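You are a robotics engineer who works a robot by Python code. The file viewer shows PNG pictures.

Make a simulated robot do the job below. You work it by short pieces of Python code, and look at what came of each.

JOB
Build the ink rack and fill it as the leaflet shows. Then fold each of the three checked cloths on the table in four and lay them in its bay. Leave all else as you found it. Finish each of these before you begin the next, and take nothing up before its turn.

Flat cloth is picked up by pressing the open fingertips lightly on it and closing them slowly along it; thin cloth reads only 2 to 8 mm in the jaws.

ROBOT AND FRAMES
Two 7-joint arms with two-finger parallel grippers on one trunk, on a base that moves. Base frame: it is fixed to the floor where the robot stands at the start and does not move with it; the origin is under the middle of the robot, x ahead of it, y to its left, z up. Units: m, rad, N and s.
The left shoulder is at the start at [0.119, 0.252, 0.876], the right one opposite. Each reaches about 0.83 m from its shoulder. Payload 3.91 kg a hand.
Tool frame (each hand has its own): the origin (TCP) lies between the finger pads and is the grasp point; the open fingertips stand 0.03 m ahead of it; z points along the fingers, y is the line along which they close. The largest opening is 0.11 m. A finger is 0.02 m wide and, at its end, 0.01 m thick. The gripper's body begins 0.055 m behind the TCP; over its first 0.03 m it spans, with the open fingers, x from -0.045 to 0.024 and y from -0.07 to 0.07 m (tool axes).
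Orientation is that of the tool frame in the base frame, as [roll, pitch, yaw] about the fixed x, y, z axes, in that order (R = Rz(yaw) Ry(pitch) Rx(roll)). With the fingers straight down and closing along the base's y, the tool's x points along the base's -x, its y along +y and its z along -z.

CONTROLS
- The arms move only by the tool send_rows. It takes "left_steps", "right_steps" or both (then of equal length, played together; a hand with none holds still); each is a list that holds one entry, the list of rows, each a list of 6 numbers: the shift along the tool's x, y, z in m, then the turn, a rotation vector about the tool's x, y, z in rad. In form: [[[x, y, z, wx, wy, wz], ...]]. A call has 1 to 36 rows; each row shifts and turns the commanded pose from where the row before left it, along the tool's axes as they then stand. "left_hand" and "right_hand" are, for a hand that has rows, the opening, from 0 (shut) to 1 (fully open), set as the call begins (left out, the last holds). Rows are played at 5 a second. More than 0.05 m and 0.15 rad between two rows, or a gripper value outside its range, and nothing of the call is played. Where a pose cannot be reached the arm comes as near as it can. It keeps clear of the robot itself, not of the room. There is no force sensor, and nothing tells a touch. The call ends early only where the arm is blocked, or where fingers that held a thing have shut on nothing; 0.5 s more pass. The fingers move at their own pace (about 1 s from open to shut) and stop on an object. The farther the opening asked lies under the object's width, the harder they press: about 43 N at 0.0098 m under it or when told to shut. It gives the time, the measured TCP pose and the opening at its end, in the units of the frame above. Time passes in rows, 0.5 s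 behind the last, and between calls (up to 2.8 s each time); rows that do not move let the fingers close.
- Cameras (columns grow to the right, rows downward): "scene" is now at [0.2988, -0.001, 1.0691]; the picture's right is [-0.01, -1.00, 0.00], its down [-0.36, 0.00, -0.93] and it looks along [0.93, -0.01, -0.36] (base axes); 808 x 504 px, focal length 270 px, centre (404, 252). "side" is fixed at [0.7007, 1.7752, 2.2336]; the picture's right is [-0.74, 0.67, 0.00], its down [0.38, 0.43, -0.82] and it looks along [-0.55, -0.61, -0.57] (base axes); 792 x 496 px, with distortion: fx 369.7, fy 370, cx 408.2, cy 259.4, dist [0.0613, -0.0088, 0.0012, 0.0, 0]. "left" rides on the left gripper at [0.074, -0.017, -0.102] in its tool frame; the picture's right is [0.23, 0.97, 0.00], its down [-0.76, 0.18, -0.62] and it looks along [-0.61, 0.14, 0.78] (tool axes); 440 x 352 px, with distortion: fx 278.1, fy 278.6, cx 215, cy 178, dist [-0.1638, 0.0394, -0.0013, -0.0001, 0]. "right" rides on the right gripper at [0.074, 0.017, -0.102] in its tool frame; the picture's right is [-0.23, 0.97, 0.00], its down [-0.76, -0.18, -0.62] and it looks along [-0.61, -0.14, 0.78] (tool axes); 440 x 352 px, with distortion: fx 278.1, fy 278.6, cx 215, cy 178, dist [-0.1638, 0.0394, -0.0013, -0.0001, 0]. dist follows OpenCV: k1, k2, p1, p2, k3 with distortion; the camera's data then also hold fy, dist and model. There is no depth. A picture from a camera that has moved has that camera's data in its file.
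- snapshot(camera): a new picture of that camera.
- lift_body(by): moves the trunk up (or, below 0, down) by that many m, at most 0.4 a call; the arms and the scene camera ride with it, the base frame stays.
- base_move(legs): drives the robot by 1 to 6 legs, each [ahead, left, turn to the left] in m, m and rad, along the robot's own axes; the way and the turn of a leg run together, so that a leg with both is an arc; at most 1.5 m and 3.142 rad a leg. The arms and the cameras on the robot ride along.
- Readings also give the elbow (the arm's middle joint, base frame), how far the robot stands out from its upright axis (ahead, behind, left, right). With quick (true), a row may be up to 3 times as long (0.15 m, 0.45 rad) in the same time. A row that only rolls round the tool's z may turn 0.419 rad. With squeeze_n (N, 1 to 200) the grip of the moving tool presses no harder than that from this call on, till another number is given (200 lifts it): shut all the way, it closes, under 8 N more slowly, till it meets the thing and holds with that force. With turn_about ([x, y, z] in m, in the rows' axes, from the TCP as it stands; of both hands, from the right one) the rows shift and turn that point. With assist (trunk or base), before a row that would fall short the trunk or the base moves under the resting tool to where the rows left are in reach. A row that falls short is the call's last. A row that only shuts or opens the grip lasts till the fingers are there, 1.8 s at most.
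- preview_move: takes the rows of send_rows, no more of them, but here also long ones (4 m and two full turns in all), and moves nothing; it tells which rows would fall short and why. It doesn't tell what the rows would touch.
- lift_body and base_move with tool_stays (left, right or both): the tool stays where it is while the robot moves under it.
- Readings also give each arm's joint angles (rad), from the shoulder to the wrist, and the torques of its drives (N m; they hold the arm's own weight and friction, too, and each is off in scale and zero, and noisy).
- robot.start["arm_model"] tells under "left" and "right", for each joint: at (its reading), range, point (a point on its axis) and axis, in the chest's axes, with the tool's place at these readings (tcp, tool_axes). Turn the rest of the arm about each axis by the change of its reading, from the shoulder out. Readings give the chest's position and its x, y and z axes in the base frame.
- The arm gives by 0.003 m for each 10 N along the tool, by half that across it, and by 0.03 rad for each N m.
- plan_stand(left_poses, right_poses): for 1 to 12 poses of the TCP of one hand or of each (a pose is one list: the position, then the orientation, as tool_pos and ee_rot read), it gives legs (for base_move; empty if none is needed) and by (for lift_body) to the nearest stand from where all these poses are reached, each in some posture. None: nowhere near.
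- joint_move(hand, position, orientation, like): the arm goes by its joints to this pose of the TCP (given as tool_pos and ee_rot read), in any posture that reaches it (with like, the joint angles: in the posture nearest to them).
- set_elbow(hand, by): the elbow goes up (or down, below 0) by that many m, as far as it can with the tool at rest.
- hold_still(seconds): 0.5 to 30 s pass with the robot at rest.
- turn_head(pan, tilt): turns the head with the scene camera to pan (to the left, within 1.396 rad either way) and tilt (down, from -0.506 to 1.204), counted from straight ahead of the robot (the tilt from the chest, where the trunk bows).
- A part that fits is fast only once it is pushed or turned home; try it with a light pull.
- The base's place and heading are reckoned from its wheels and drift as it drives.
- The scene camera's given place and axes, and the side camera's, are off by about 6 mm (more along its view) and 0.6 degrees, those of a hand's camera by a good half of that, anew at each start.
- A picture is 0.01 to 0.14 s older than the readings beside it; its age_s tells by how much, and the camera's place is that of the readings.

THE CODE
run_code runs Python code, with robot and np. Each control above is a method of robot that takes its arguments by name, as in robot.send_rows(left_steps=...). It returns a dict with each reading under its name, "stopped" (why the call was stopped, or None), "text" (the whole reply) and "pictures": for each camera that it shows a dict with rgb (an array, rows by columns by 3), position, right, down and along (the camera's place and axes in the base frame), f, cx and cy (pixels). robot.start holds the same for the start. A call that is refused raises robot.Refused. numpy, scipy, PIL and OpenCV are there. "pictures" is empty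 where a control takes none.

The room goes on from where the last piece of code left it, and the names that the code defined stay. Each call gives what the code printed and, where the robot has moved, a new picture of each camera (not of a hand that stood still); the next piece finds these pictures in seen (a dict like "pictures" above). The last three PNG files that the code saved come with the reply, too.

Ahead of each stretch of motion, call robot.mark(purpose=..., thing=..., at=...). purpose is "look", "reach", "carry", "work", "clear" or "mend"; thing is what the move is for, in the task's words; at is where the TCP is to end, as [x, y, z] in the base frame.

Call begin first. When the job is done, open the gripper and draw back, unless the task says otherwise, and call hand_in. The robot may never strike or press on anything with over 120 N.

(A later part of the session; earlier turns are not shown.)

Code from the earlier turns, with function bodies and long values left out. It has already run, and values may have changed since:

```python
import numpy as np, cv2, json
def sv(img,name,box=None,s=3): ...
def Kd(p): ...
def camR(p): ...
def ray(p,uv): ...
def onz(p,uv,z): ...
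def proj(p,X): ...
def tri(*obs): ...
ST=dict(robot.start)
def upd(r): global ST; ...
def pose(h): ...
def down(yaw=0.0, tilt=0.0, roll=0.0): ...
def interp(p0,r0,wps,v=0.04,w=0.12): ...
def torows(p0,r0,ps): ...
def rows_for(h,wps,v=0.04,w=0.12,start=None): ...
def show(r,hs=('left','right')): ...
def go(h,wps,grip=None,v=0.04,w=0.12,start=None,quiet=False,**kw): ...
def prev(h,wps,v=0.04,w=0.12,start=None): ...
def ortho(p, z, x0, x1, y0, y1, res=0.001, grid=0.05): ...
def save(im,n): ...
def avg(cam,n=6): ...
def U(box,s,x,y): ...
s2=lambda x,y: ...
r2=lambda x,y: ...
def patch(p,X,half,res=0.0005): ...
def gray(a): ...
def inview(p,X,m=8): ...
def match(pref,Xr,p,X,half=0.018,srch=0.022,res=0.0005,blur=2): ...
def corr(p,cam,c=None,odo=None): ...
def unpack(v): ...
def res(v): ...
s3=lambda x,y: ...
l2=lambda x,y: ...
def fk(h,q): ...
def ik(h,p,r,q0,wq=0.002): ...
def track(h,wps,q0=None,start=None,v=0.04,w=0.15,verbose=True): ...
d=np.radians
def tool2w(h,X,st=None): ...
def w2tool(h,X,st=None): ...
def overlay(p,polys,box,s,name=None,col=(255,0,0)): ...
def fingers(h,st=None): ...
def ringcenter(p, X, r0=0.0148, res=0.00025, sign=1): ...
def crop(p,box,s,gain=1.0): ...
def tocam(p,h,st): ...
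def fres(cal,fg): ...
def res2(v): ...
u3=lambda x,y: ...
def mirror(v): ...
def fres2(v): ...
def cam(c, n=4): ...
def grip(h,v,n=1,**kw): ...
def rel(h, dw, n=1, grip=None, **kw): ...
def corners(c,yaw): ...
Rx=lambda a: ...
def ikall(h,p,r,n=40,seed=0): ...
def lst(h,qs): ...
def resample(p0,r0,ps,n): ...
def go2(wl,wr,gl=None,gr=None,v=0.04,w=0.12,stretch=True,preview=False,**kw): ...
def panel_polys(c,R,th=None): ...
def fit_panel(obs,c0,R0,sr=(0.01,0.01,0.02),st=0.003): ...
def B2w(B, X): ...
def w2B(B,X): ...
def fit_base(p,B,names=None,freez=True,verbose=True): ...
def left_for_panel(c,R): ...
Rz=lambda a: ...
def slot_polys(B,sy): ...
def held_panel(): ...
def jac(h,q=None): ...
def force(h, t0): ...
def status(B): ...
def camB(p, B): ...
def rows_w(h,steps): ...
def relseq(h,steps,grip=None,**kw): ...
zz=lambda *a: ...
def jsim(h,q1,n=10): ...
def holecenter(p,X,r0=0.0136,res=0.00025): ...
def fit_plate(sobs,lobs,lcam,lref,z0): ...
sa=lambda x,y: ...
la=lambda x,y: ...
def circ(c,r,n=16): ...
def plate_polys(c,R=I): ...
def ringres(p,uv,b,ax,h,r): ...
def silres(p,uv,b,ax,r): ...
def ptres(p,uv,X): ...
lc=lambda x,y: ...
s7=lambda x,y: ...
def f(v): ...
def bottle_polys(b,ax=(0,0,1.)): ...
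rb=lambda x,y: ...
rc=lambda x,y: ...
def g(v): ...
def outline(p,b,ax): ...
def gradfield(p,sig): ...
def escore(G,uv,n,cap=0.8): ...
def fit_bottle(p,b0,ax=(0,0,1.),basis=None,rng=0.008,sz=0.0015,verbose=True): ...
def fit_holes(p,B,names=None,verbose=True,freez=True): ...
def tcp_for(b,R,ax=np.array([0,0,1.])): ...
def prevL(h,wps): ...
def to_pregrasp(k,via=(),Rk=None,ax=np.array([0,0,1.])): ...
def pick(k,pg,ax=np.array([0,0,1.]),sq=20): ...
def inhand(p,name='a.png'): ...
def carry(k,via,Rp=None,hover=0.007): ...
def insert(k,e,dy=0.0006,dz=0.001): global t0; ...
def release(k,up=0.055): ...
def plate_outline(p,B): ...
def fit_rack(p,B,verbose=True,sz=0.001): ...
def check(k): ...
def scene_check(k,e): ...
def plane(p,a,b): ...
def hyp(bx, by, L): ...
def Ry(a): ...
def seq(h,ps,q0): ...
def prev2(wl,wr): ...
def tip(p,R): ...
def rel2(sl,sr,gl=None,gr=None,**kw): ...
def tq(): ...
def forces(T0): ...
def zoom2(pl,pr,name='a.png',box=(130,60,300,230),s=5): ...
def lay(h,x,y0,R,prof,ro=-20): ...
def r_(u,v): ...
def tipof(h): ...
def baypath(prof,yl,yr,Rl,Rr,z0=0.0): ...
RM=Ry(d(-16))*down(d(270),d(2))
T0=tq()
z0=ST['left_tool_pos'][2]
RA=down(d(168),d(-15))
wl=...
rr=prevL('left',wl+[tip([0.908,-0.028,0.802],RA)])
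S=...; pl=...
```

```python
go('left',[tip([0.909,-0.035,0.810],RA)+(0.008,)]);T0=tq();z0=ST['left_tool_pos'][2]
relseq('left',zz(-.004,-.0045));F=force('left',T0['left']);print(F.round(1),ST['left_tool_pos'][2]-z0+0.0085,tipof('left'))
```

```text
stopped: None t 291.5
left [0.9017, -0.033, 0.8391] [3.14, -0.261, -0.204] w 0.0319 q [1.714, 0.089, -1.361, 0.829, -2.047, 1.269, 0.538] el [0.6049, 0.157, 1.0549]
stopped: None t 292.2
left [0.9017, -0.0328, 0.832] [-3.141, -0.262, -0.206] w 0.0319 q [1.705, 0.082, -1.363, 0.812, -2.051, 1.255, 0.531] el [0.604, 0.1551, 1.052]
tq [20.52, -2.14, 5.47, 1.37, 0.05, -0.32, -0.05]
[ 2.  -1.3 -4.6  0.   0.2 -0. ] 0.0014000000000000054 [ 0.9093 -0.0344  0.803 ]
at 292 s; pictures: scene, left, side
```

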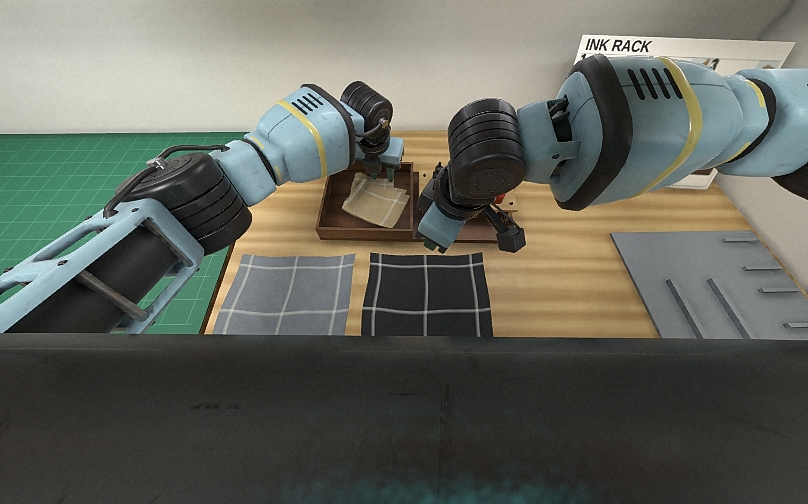

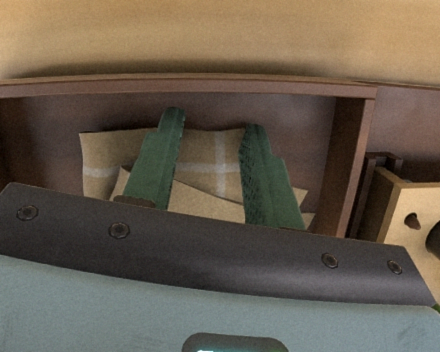

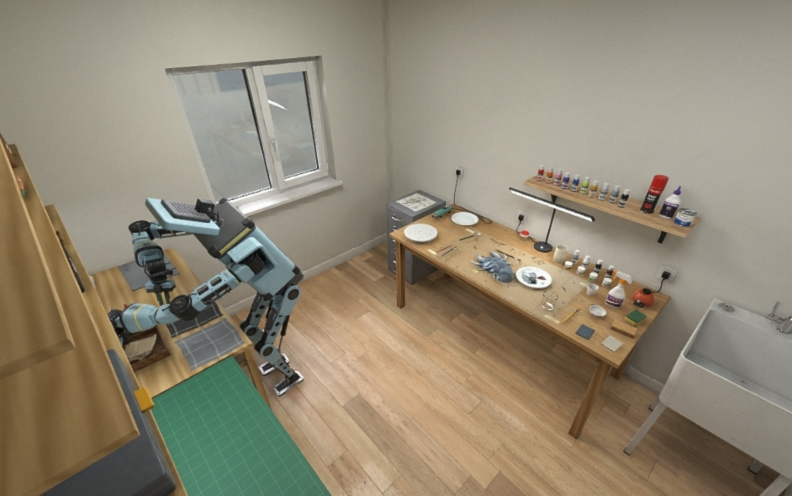

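```python
relseq('left',[[0,0,-0.0005]]+[[0,0,0]]*7,grip=0,squeeze_n=12)
grip('left',0,n=2,squeeze_n=20)
pl=cam('left',2);sv(pl['rgb'],'a.png',(70,60,330,240),5)
```

```text
stopped: None t 295.8
left [0.9018, -0.0332, 0.8318] [-3.14, -0.267, -0.21] w 0.0025 q [1.705, 0.082, -1.367, 0.815, -2.054, 1.251, 0.531] el [0.604, 0.1551, 1.052]
tq [19.58, -1.74, 5.38, 1.63, 0.02, -0.17, -0.01]
stopped: None t 296.6
left [0.902, -0.0331, 0.8318] [3.14, -0.262, -0.209] w 0.0022 q [1.705, 0.08, -1.363, 0.806, -2.047, 1.253, 0.524] el [0.6039, 0.1541, 1.052]
at 297 s; pictures: scene, left, side, a.png
```

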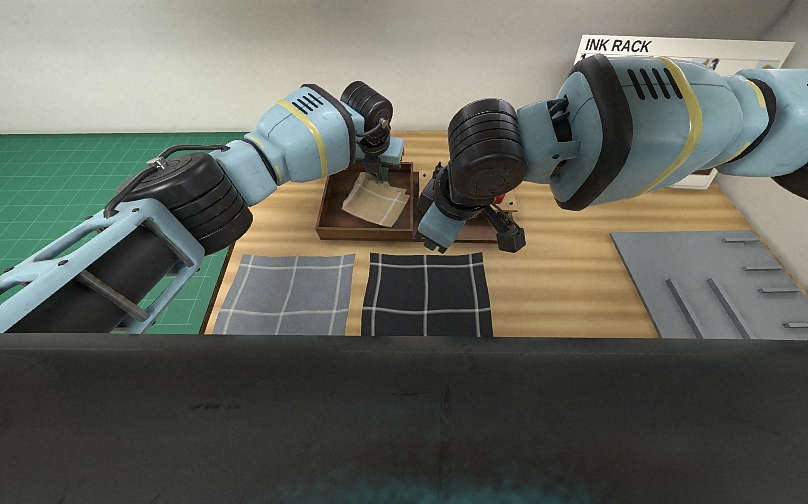

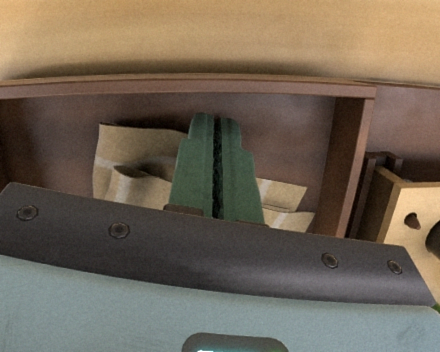

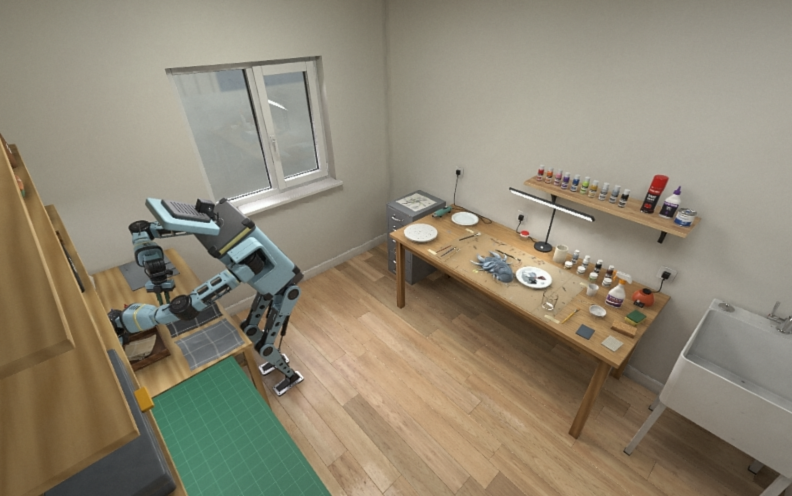

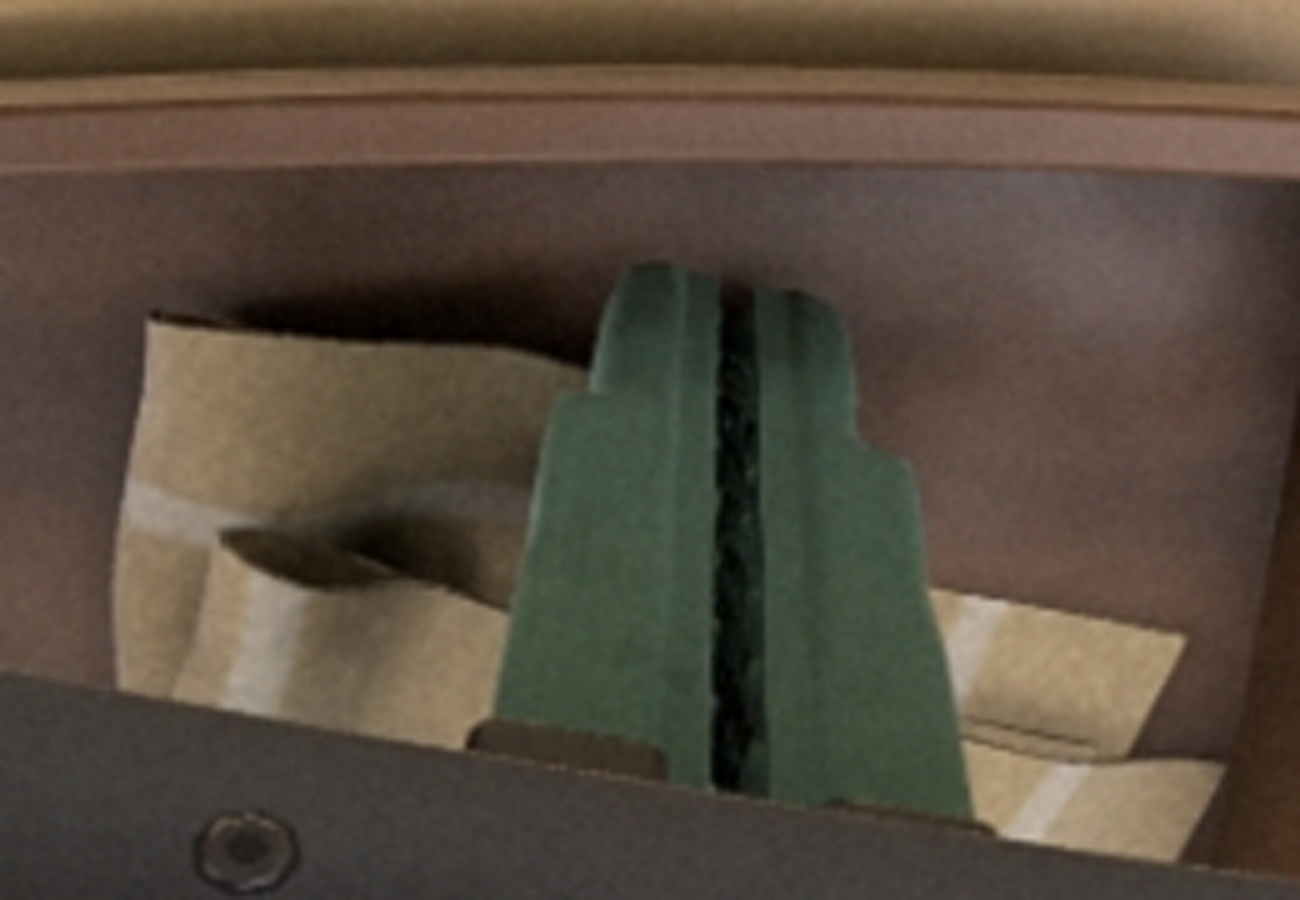

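```python
RB=down(d(156),d(-15))
wl=[tip([0.906,-0.038,0.824],RA)+(0.011,),tip([0.889,-0.066,0.828],RB)+(0.012,)]
rr=prevL('left',wl)
if 'every row' in rr['text']:
    robot.mark(purpose='mend',thing='beige checked cloth',at=list(wl[-1][0]))
    go('left',wl)
    pl=cam('left',2);S=cam('scene',4);sv(pl['rgb'],'b.png',(40,60,360,260),4)
    save(np.hstack([ortho(pl,0.803,0.74,0.96,-0.13,0.12,0.0004,0.02),ortho(S,0.799,0.74,0.96,-0.13,0.12,0.0004,0.02)]),'a.png')
```

```text
every row is in reach
stopped: None t 298.2
left [0.8821, -0.063, 0.8552] [-3.137, -0.261, -0.417] w 0.0022 q [1.728, 0.098, -1.368, 0.939, -2.014, 1.299, 0.415] el [0.606, 0.16, 1.0589]
at 298 s; pictures: scene, left, side, b.png, a.png
```

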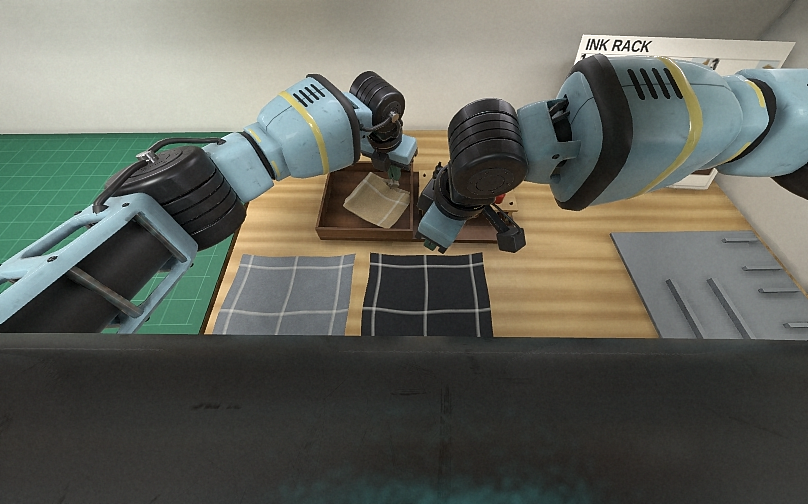

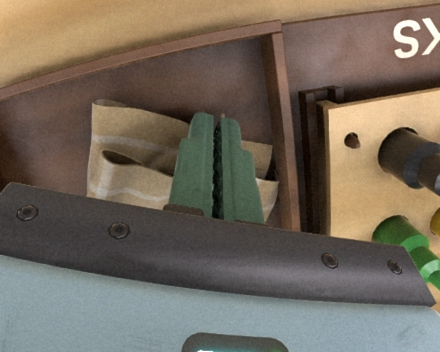

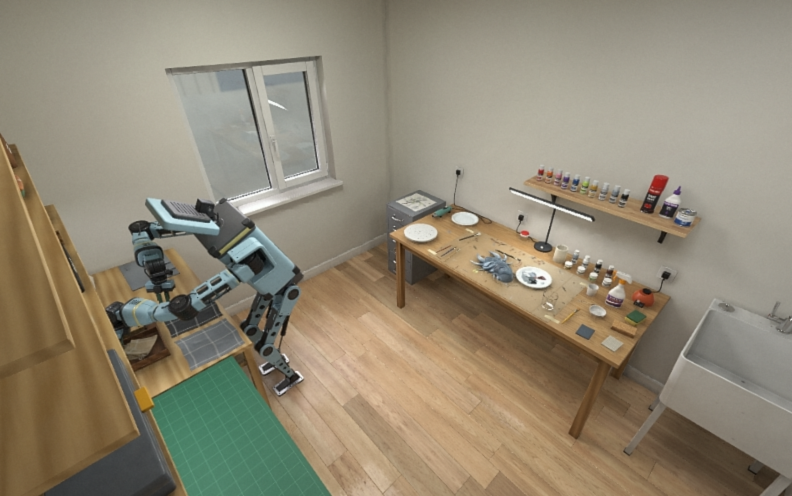

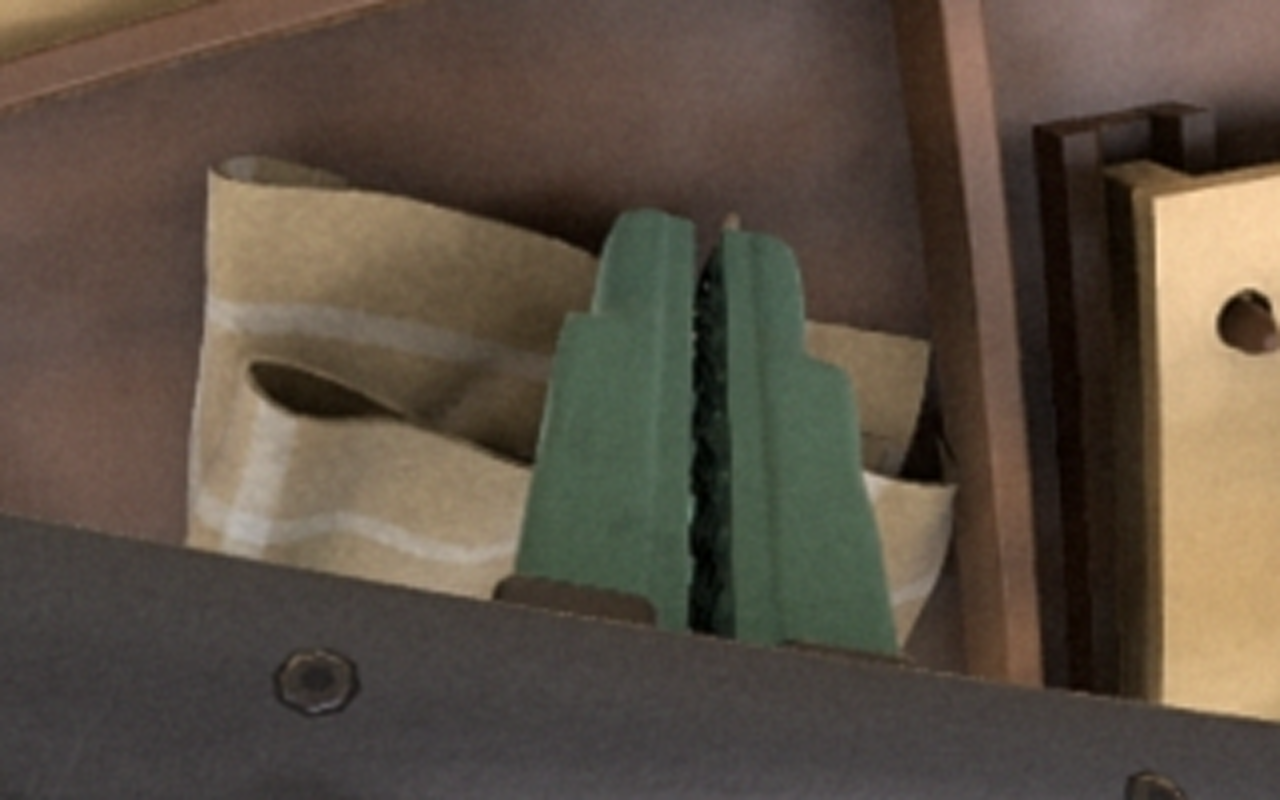

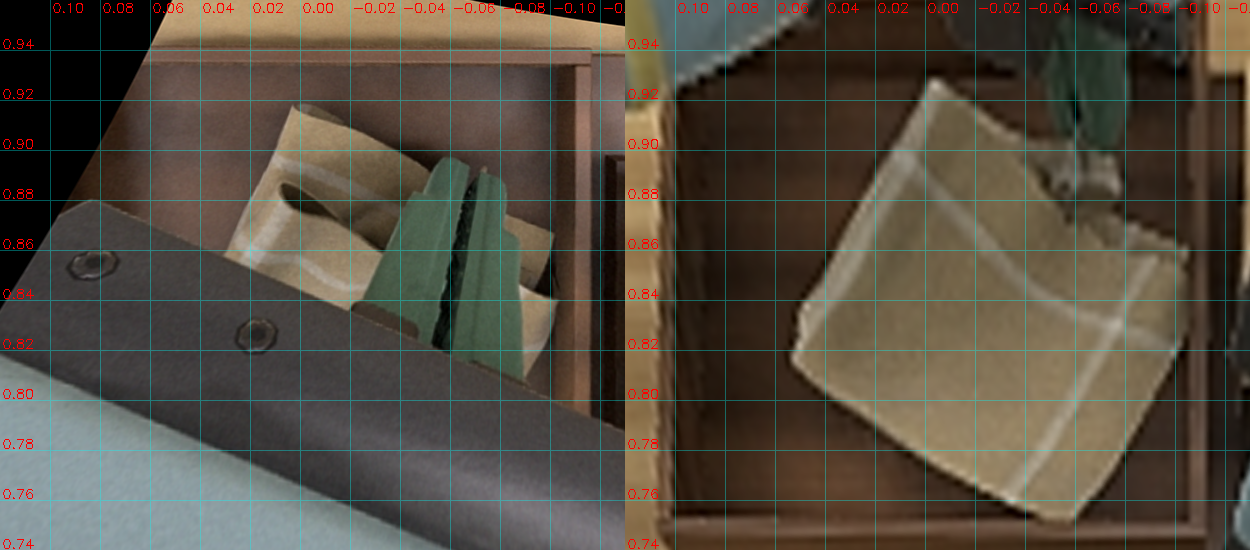

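```python
go('left',[tip([0.884,-0.068,0.812],RB)+(0.008,)],quiet=True)
grip('left',0.024/0.11)
robot.mark(purpose='mend',thing='beige checked cloth',at=list(tip([0.87,-0.05,0.85],RB)[0]))
go('left',[tip([0.888,-0.070,0.832],RB)+(0.01,),tip([0.875,-0.05,0.855],RB)+(0.02,)])
pl=cam('left',2);S=cam('scene',4);sv(pl['rgb'],'b.png',(40,20,360,220),4)
save(np.hstack([ortho(pl,0.805,0.74,0.96,-0.13,0.12,0.0004,0.02),ortho(S,0.801,0.74,0.96,-0.13,0.12,0.0004,0.02)]),'a.png')
```

```text
stopped: None t 299.6
left [0.8769, -0.0644, 0.8413] [3.138, -0.264, -0.413] w 0.0244 q [1.702, 0.105, -1.375, 0.956, -2.025, 1.276, 0.431] el [0.6029, 0.1621, 1.0509]
stopped: None t 301.0
left [0.8674, -0.0463, 0.8836] [3.138, -0.265, -0.42] w 0.0244 q [1.747, 0.201, -1.353, 1.124, -1.997, 1.361, 0.473] el [0.6059, 0.194, 1.0671]
at 301 s; pictures: scene, left, side, b.png, a.png
```

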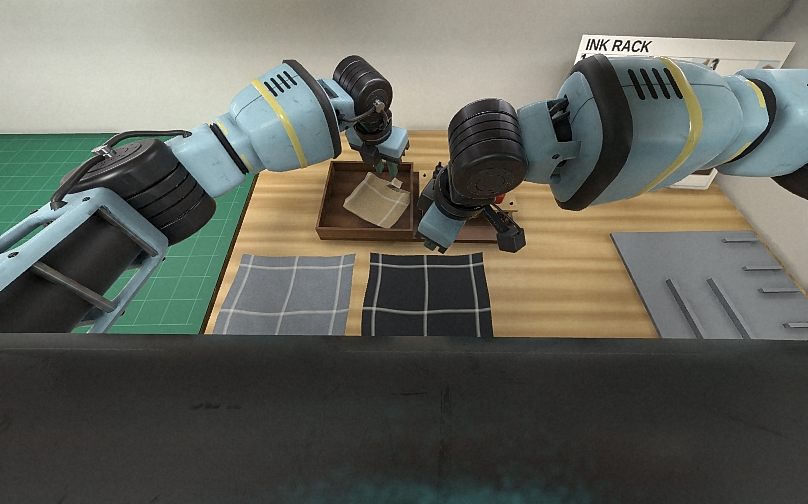

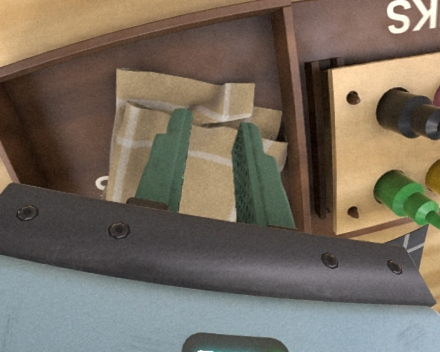

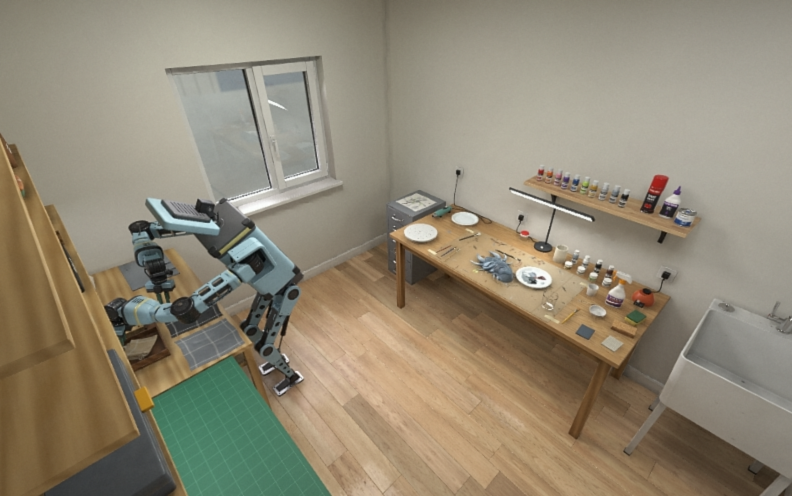

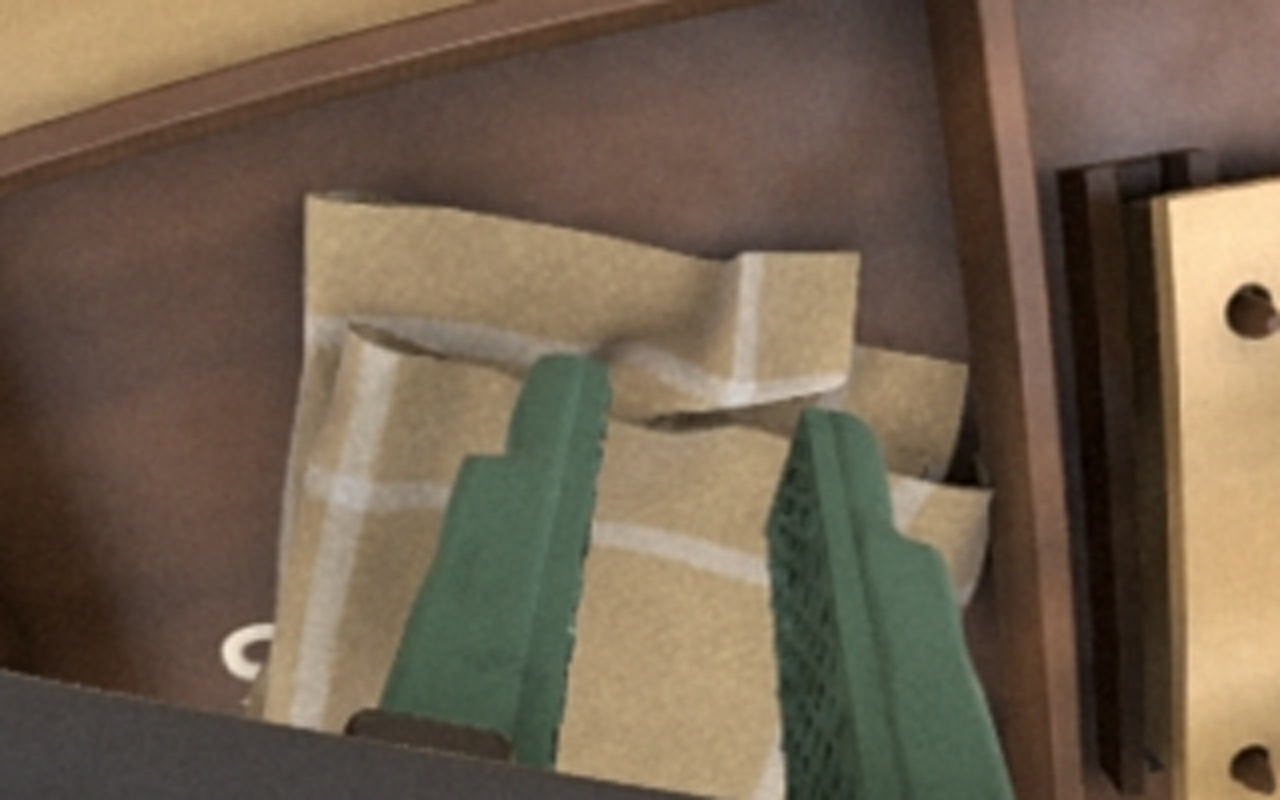

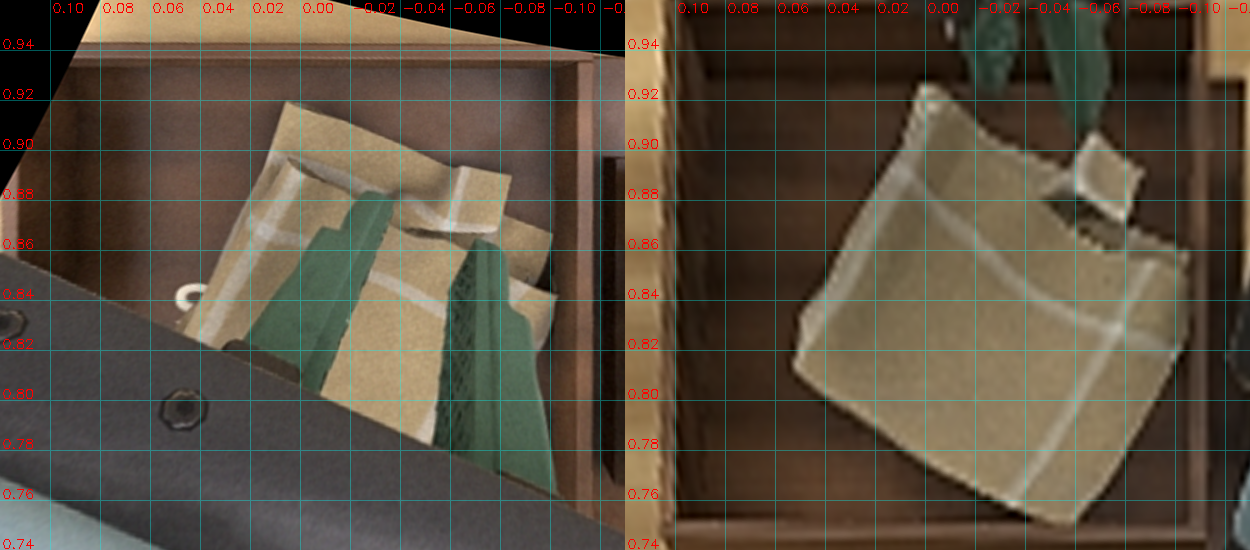

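```python
RC=down(d(163),d(-15))
robot.mark(purpose='mend',thing='beige checked cloth',at=list(tip([0.897,-0.067,0.806],RC)[0]))
go('left',[tip([0.895,-0.066,0.83],RC)+(0.02,),tip([0.897,-0.067,0.8062],RC)+(0.009,)],grip=0.031/0.11)
pl=cam('left',2);sv(pl['rgb'],'b.png',(70,60,330,240),4)
relseq('left',[[0,0,0]]*6,grip=0,squeeze_n=20)
pl=cam('left',2);sv(pl['rgb'],'a.png',(70,60,330,240),4)
```

```text
stopped: None t 302.5
left [0.8896, -0.0652, 0.835] [-3.138, -0.26, -0.304] w 0.0314 q [1.709, 0.042, -1.379, 0.831, -2.042, 1.262, 0.49] el [0.6041, 0.1408, 1.0531]
stopped: None t 305.0
left [0.8897, -0.065, 0.8354] [-3.138, -0.262, -0.297] w 0.0022 q [1.709, 0.044, -1.379, 0.833, -2.044, 1.262, 0.497] el [0.6041, 0.1408, 1.0531]
tq [21.77, -1.56, 6.48, 1.93, -0.15, -0.29, 0.01]
at 305 s; pictures: scene, left, side, b.png, a.png
```

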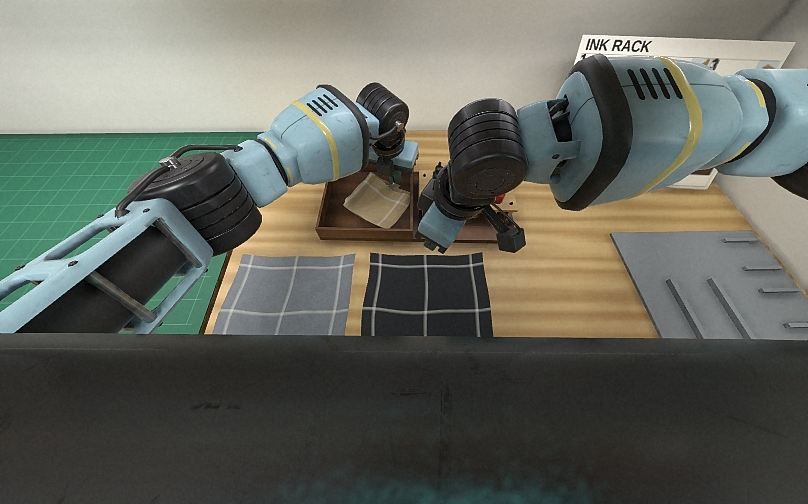

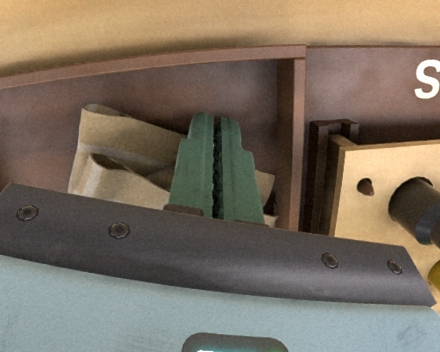

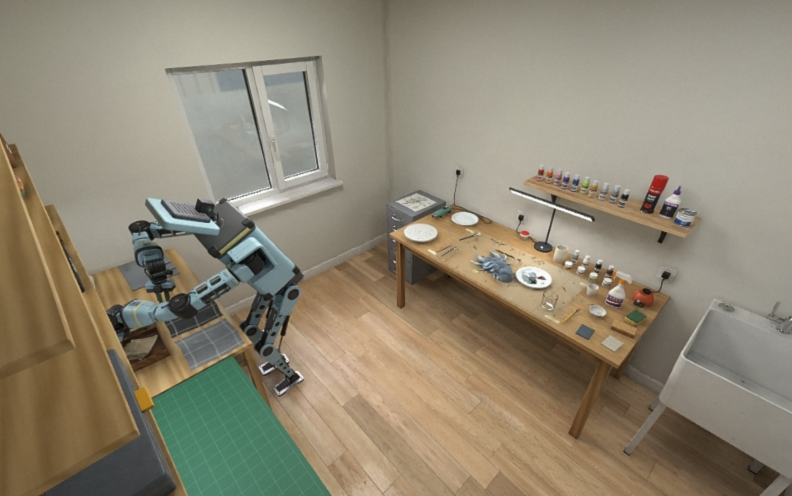

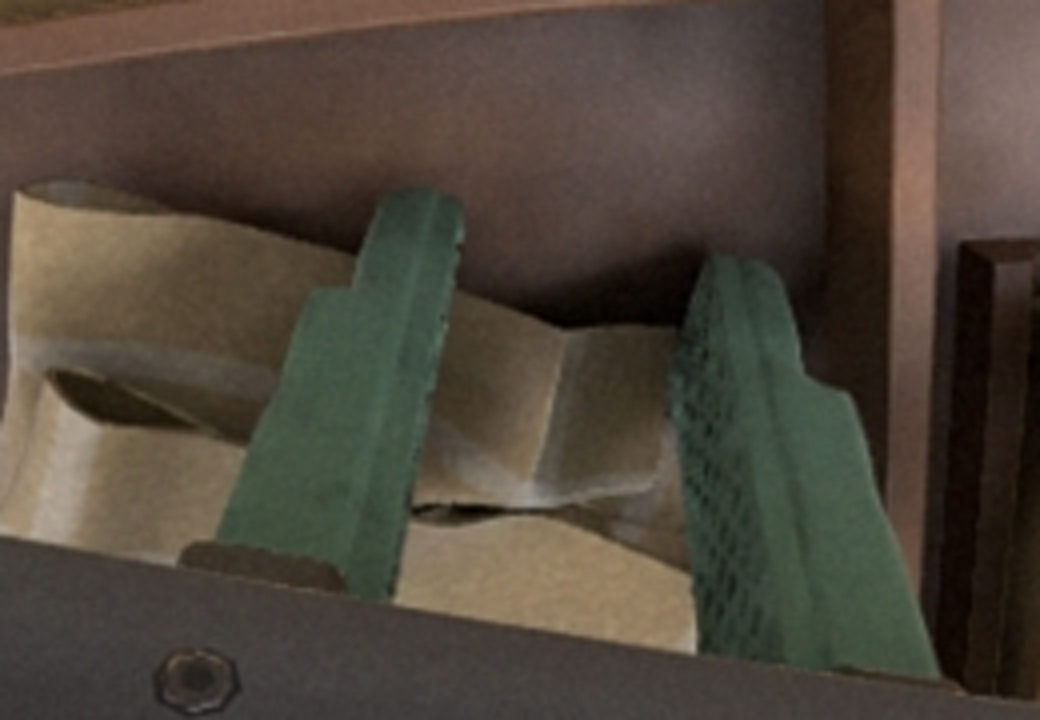

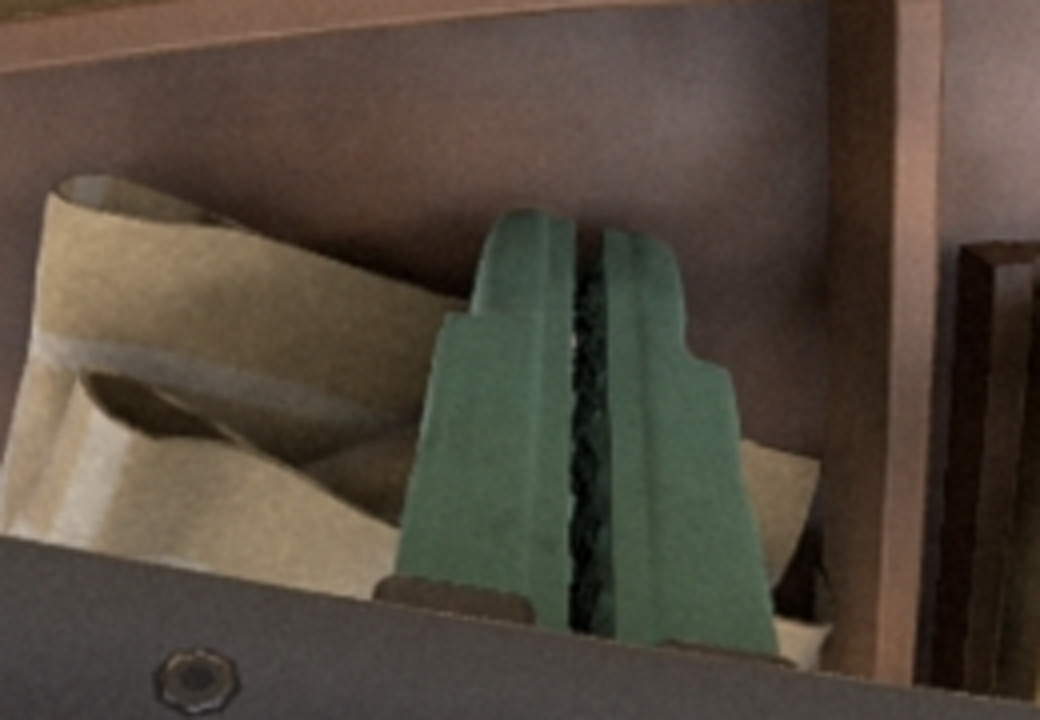

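```python
RD=Rx(d(-32))*down(d(178),d(-15))
wl=[tip([0.893,-0.05,0.82],RC)+(0.011,),tip([0.885,0.045,0.84],RD)+(0.016,)]
rr=prevL('left',wl)
if 'every row' in rr['text']:
    robot.mark(purpose='mend',thing='beige checked cloth',at=list(wl[-1][0]))
    go('left',wl)
    pl=cam('left',2);S=cam('scene',4);sv(pl['rgb'],'b.png',(40,40,440,260),4)
    save(np.hstack([ortho(pl,0.803,0.72,0.96,-0.13,0.12,0.0004,0.02),ortho(S,0.798,0.72,0.96,-0.13,0.12,0.0004,0.02)]),'a.png')
```

```text
every row is in reach
stopped: None t 307.6
left [0.8779, 0.0605, 0.8641] [2.567, -0.237, 0.108] w 0.0022 q [1.515, 0.522, -1.063, 1.21, -1.71, 1.108, 0.524] el [0.5549, 0.2999, 1.0169]
at 308 s; pictures: scene, left, side, b.png, a.png
```

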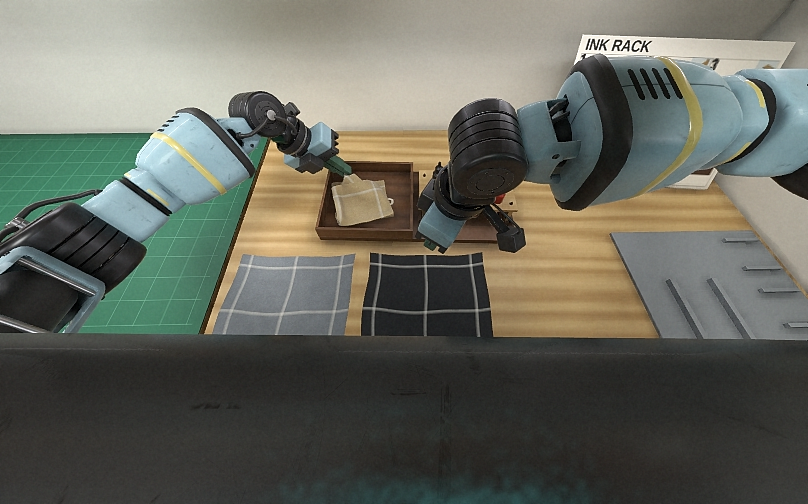

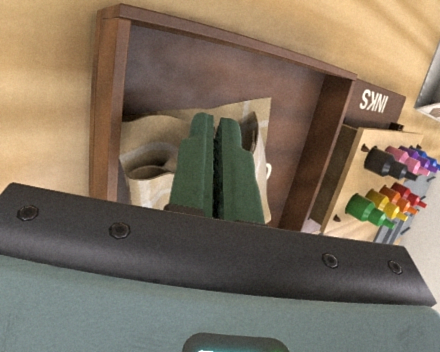

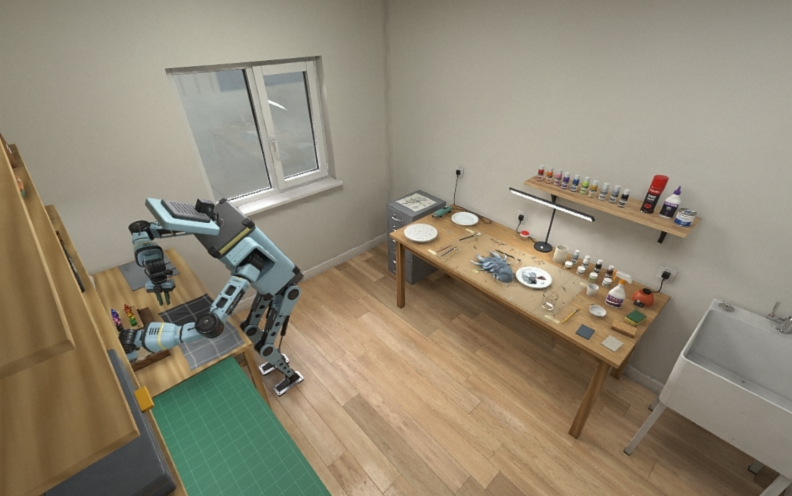

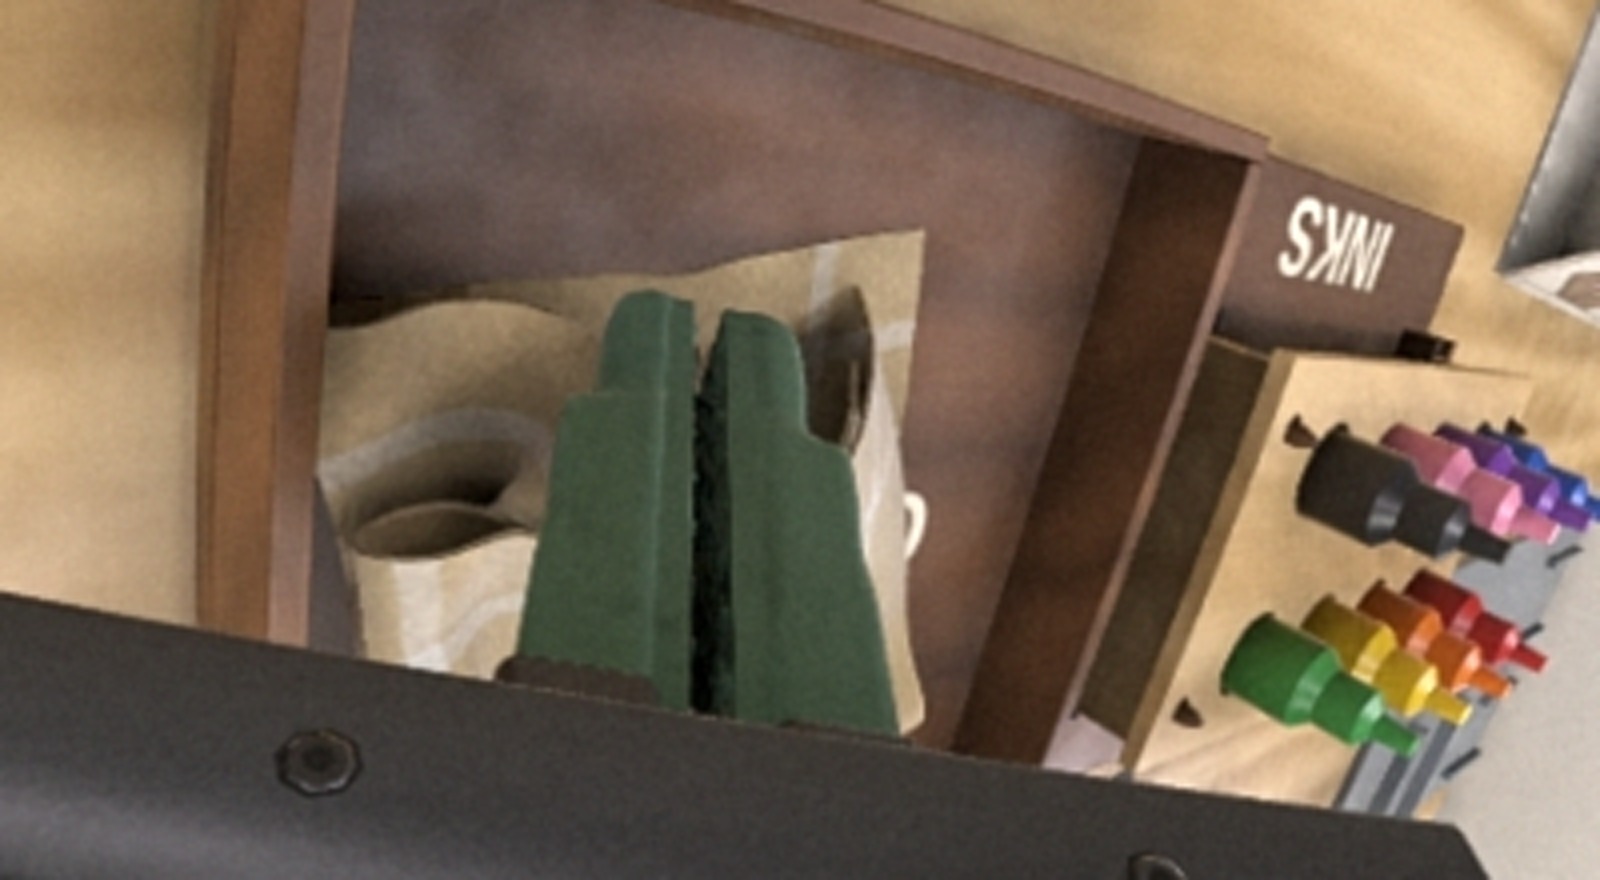

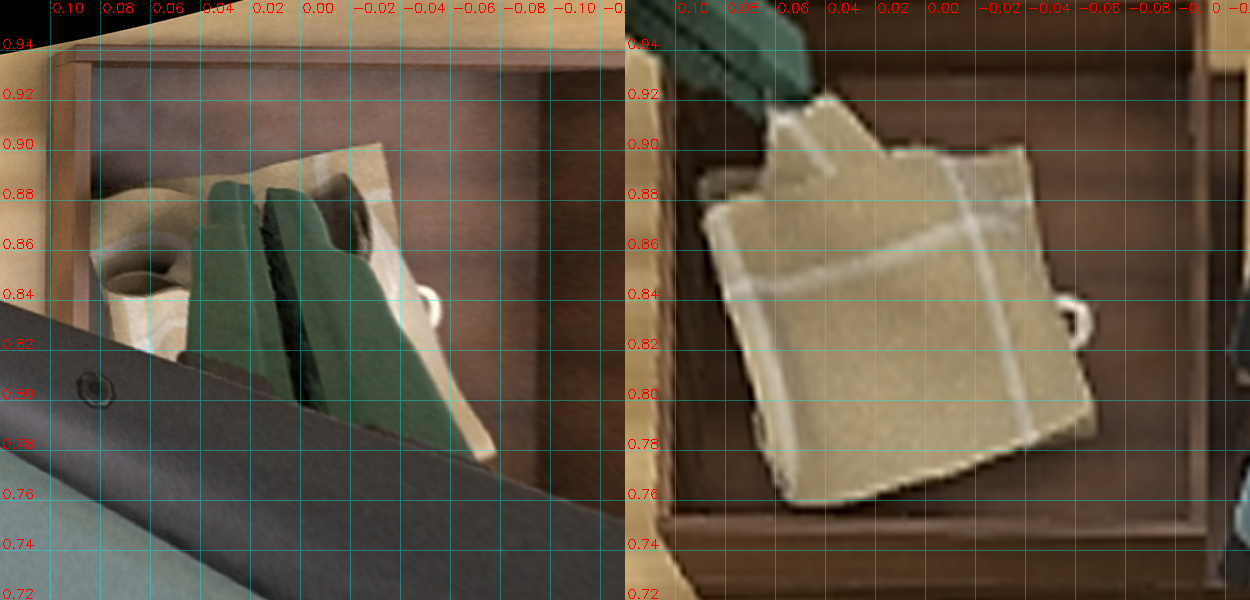

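```python
wl=[tip([0.87,0.10,0.878],RD)+(0.016,)]
go('left',wl)
pl=cam('left',2);S=cam('scene',4);sv(pl['rgb'],'b.png',(40,40,440,260),4)
save(np.hstack([ortho(pl,0.803,0.72,0.96,-0.13,0.12,0.0004,0.02),ortho(S,0.798,0.72,0.96,-0.13,0.12,0.0004,0.02)]),'a.png')
```

```text
stopped: None t 309.2
left [0.8623, 0.1155, 0.9025] [2.562, -0.239, 0.112] w 0.0022 q [1.522, 0.672, -1.012, 1.332, -1.641, 1.18, 0.51] el [0.5341, 0.3429, 1.032]
at 309 s; pictures: scene, left, side, b.png, a.png
```

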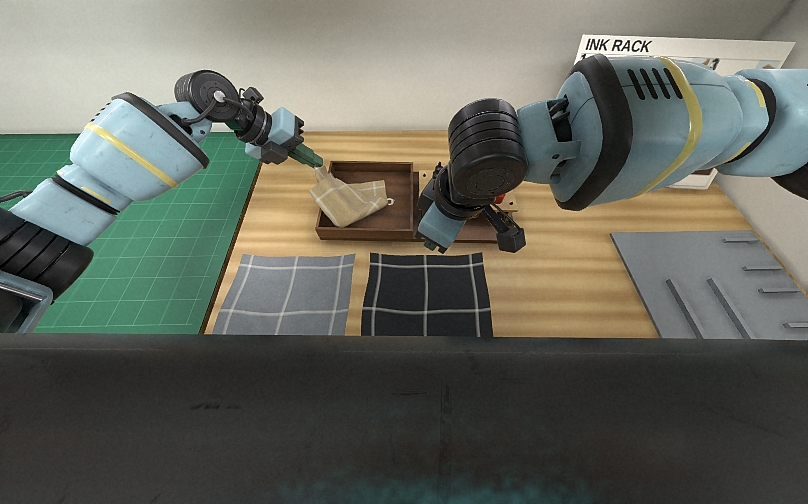

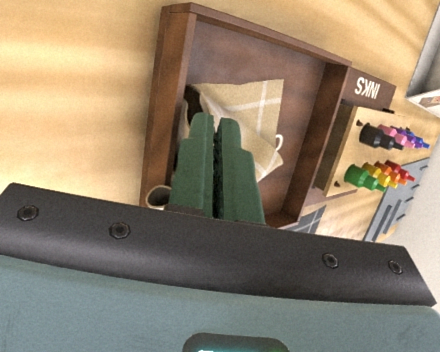

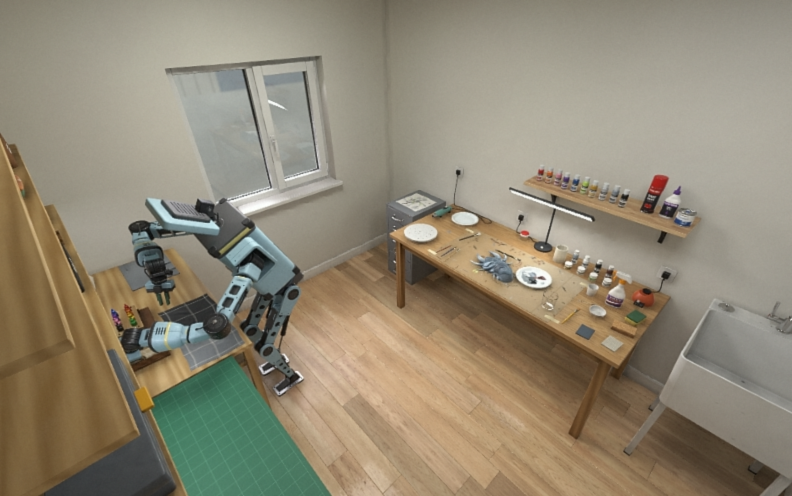

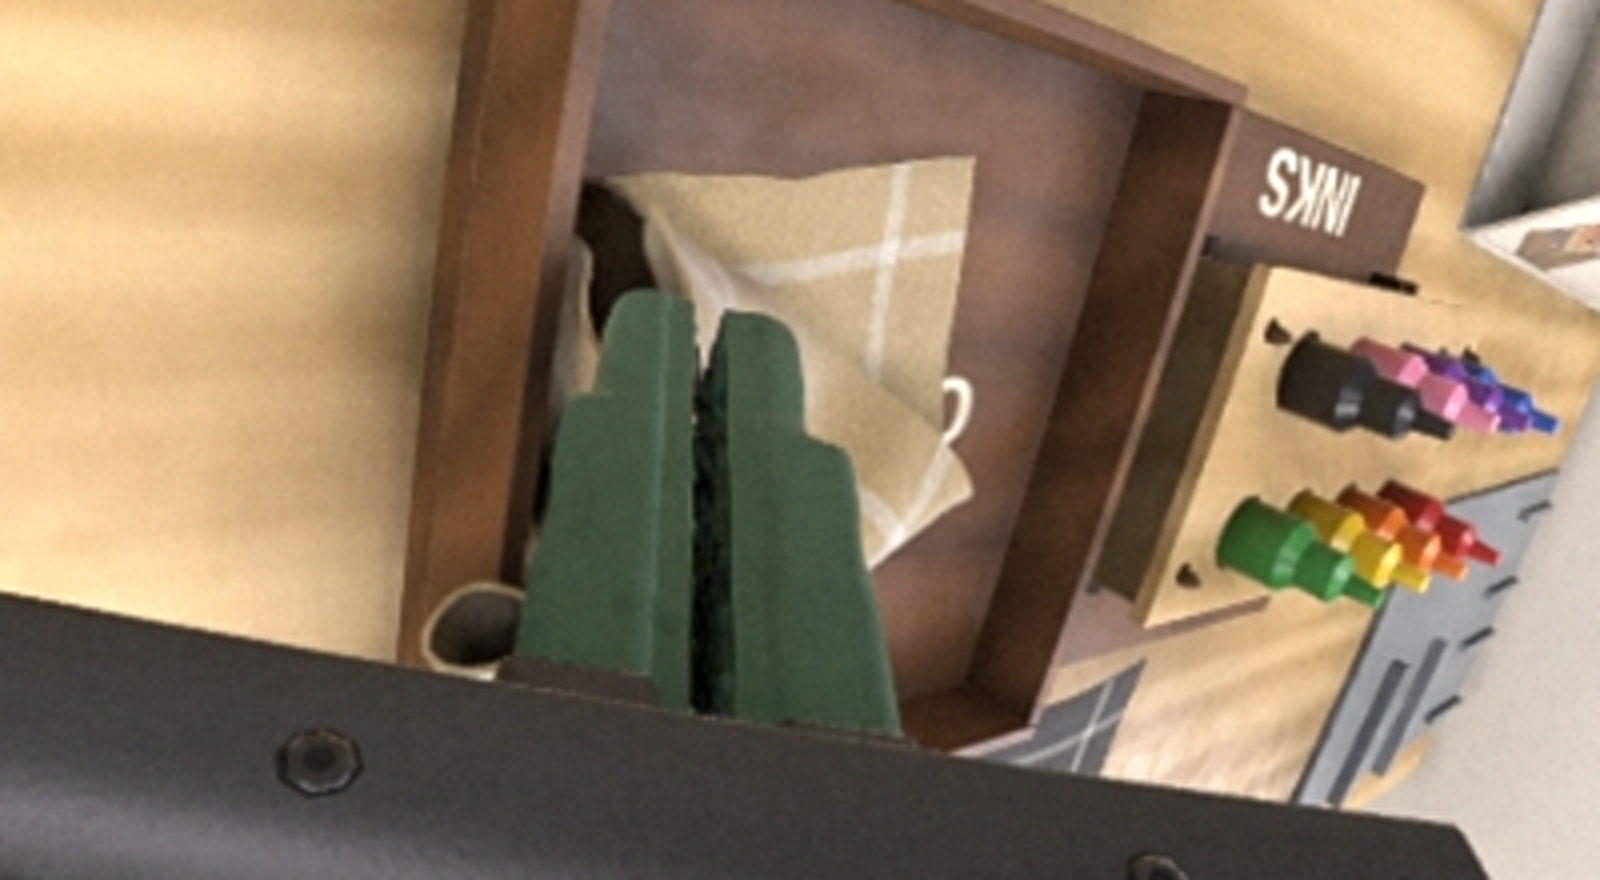

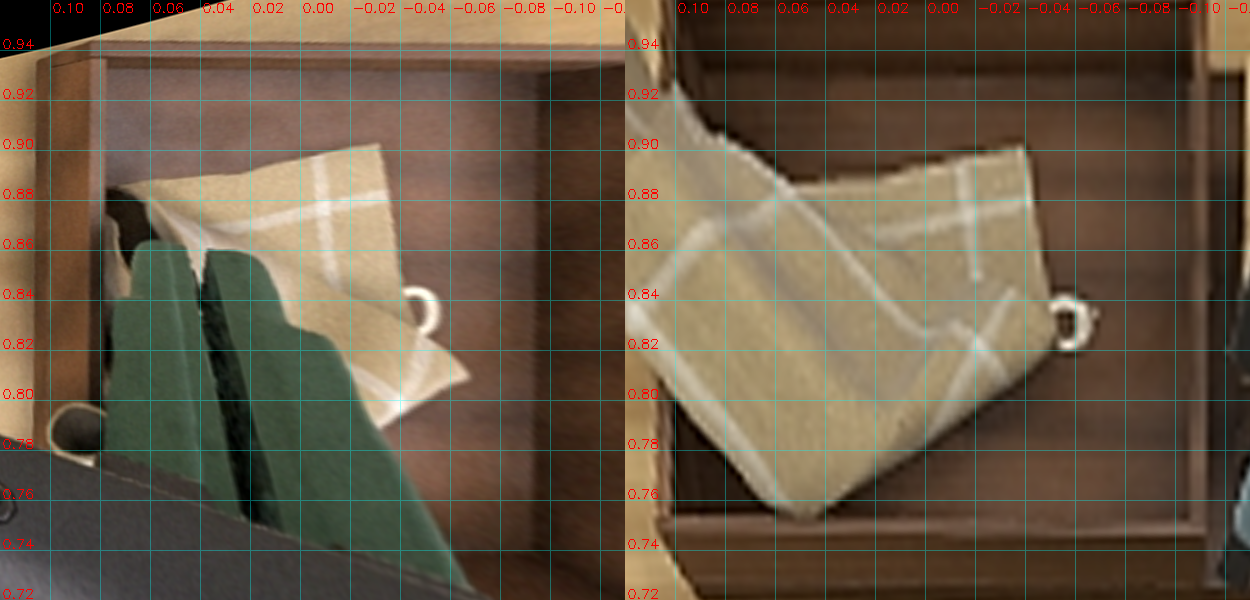

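```python
RE=down(d(8),d(28))
wr=[tip([0.78,-0.07,0.905],down(d(32),d(20))),tip([0.88,-0.02,0.845],RE),tip([0.893,-0.017,0.815],RE)+(0.016,)]
rr=prevL('right',wr+[tip([0.893,-0.017,0.797],RE)])
if 'every row' in rr['text']:
    robot.mark(purpose='mend',thing='beige checked cloth',at=list(tip([0.893,-0.017,0.80],RE)[0]))
    go('right',wr,grip=0.036/0.11,w=0.13)
    pr=cam('right',2)
    save(ortho(pr,0.795,0.78,0.96,-0.11,0.08,0.0003,0.02),'a.png')
```

```text
every row is in reach
stopped: None t 311.8
right [0.8791, -0.02, 0.8409] [3.14, 0.487, -2.998] w 0.0361 q [1.833, -0.157, -1.758, 0.812, 1.122, -1.033, 1.012] el [0.603, -0.2659, 1.0829]
at 312 s; pictures: scene, right, side, a.png
```

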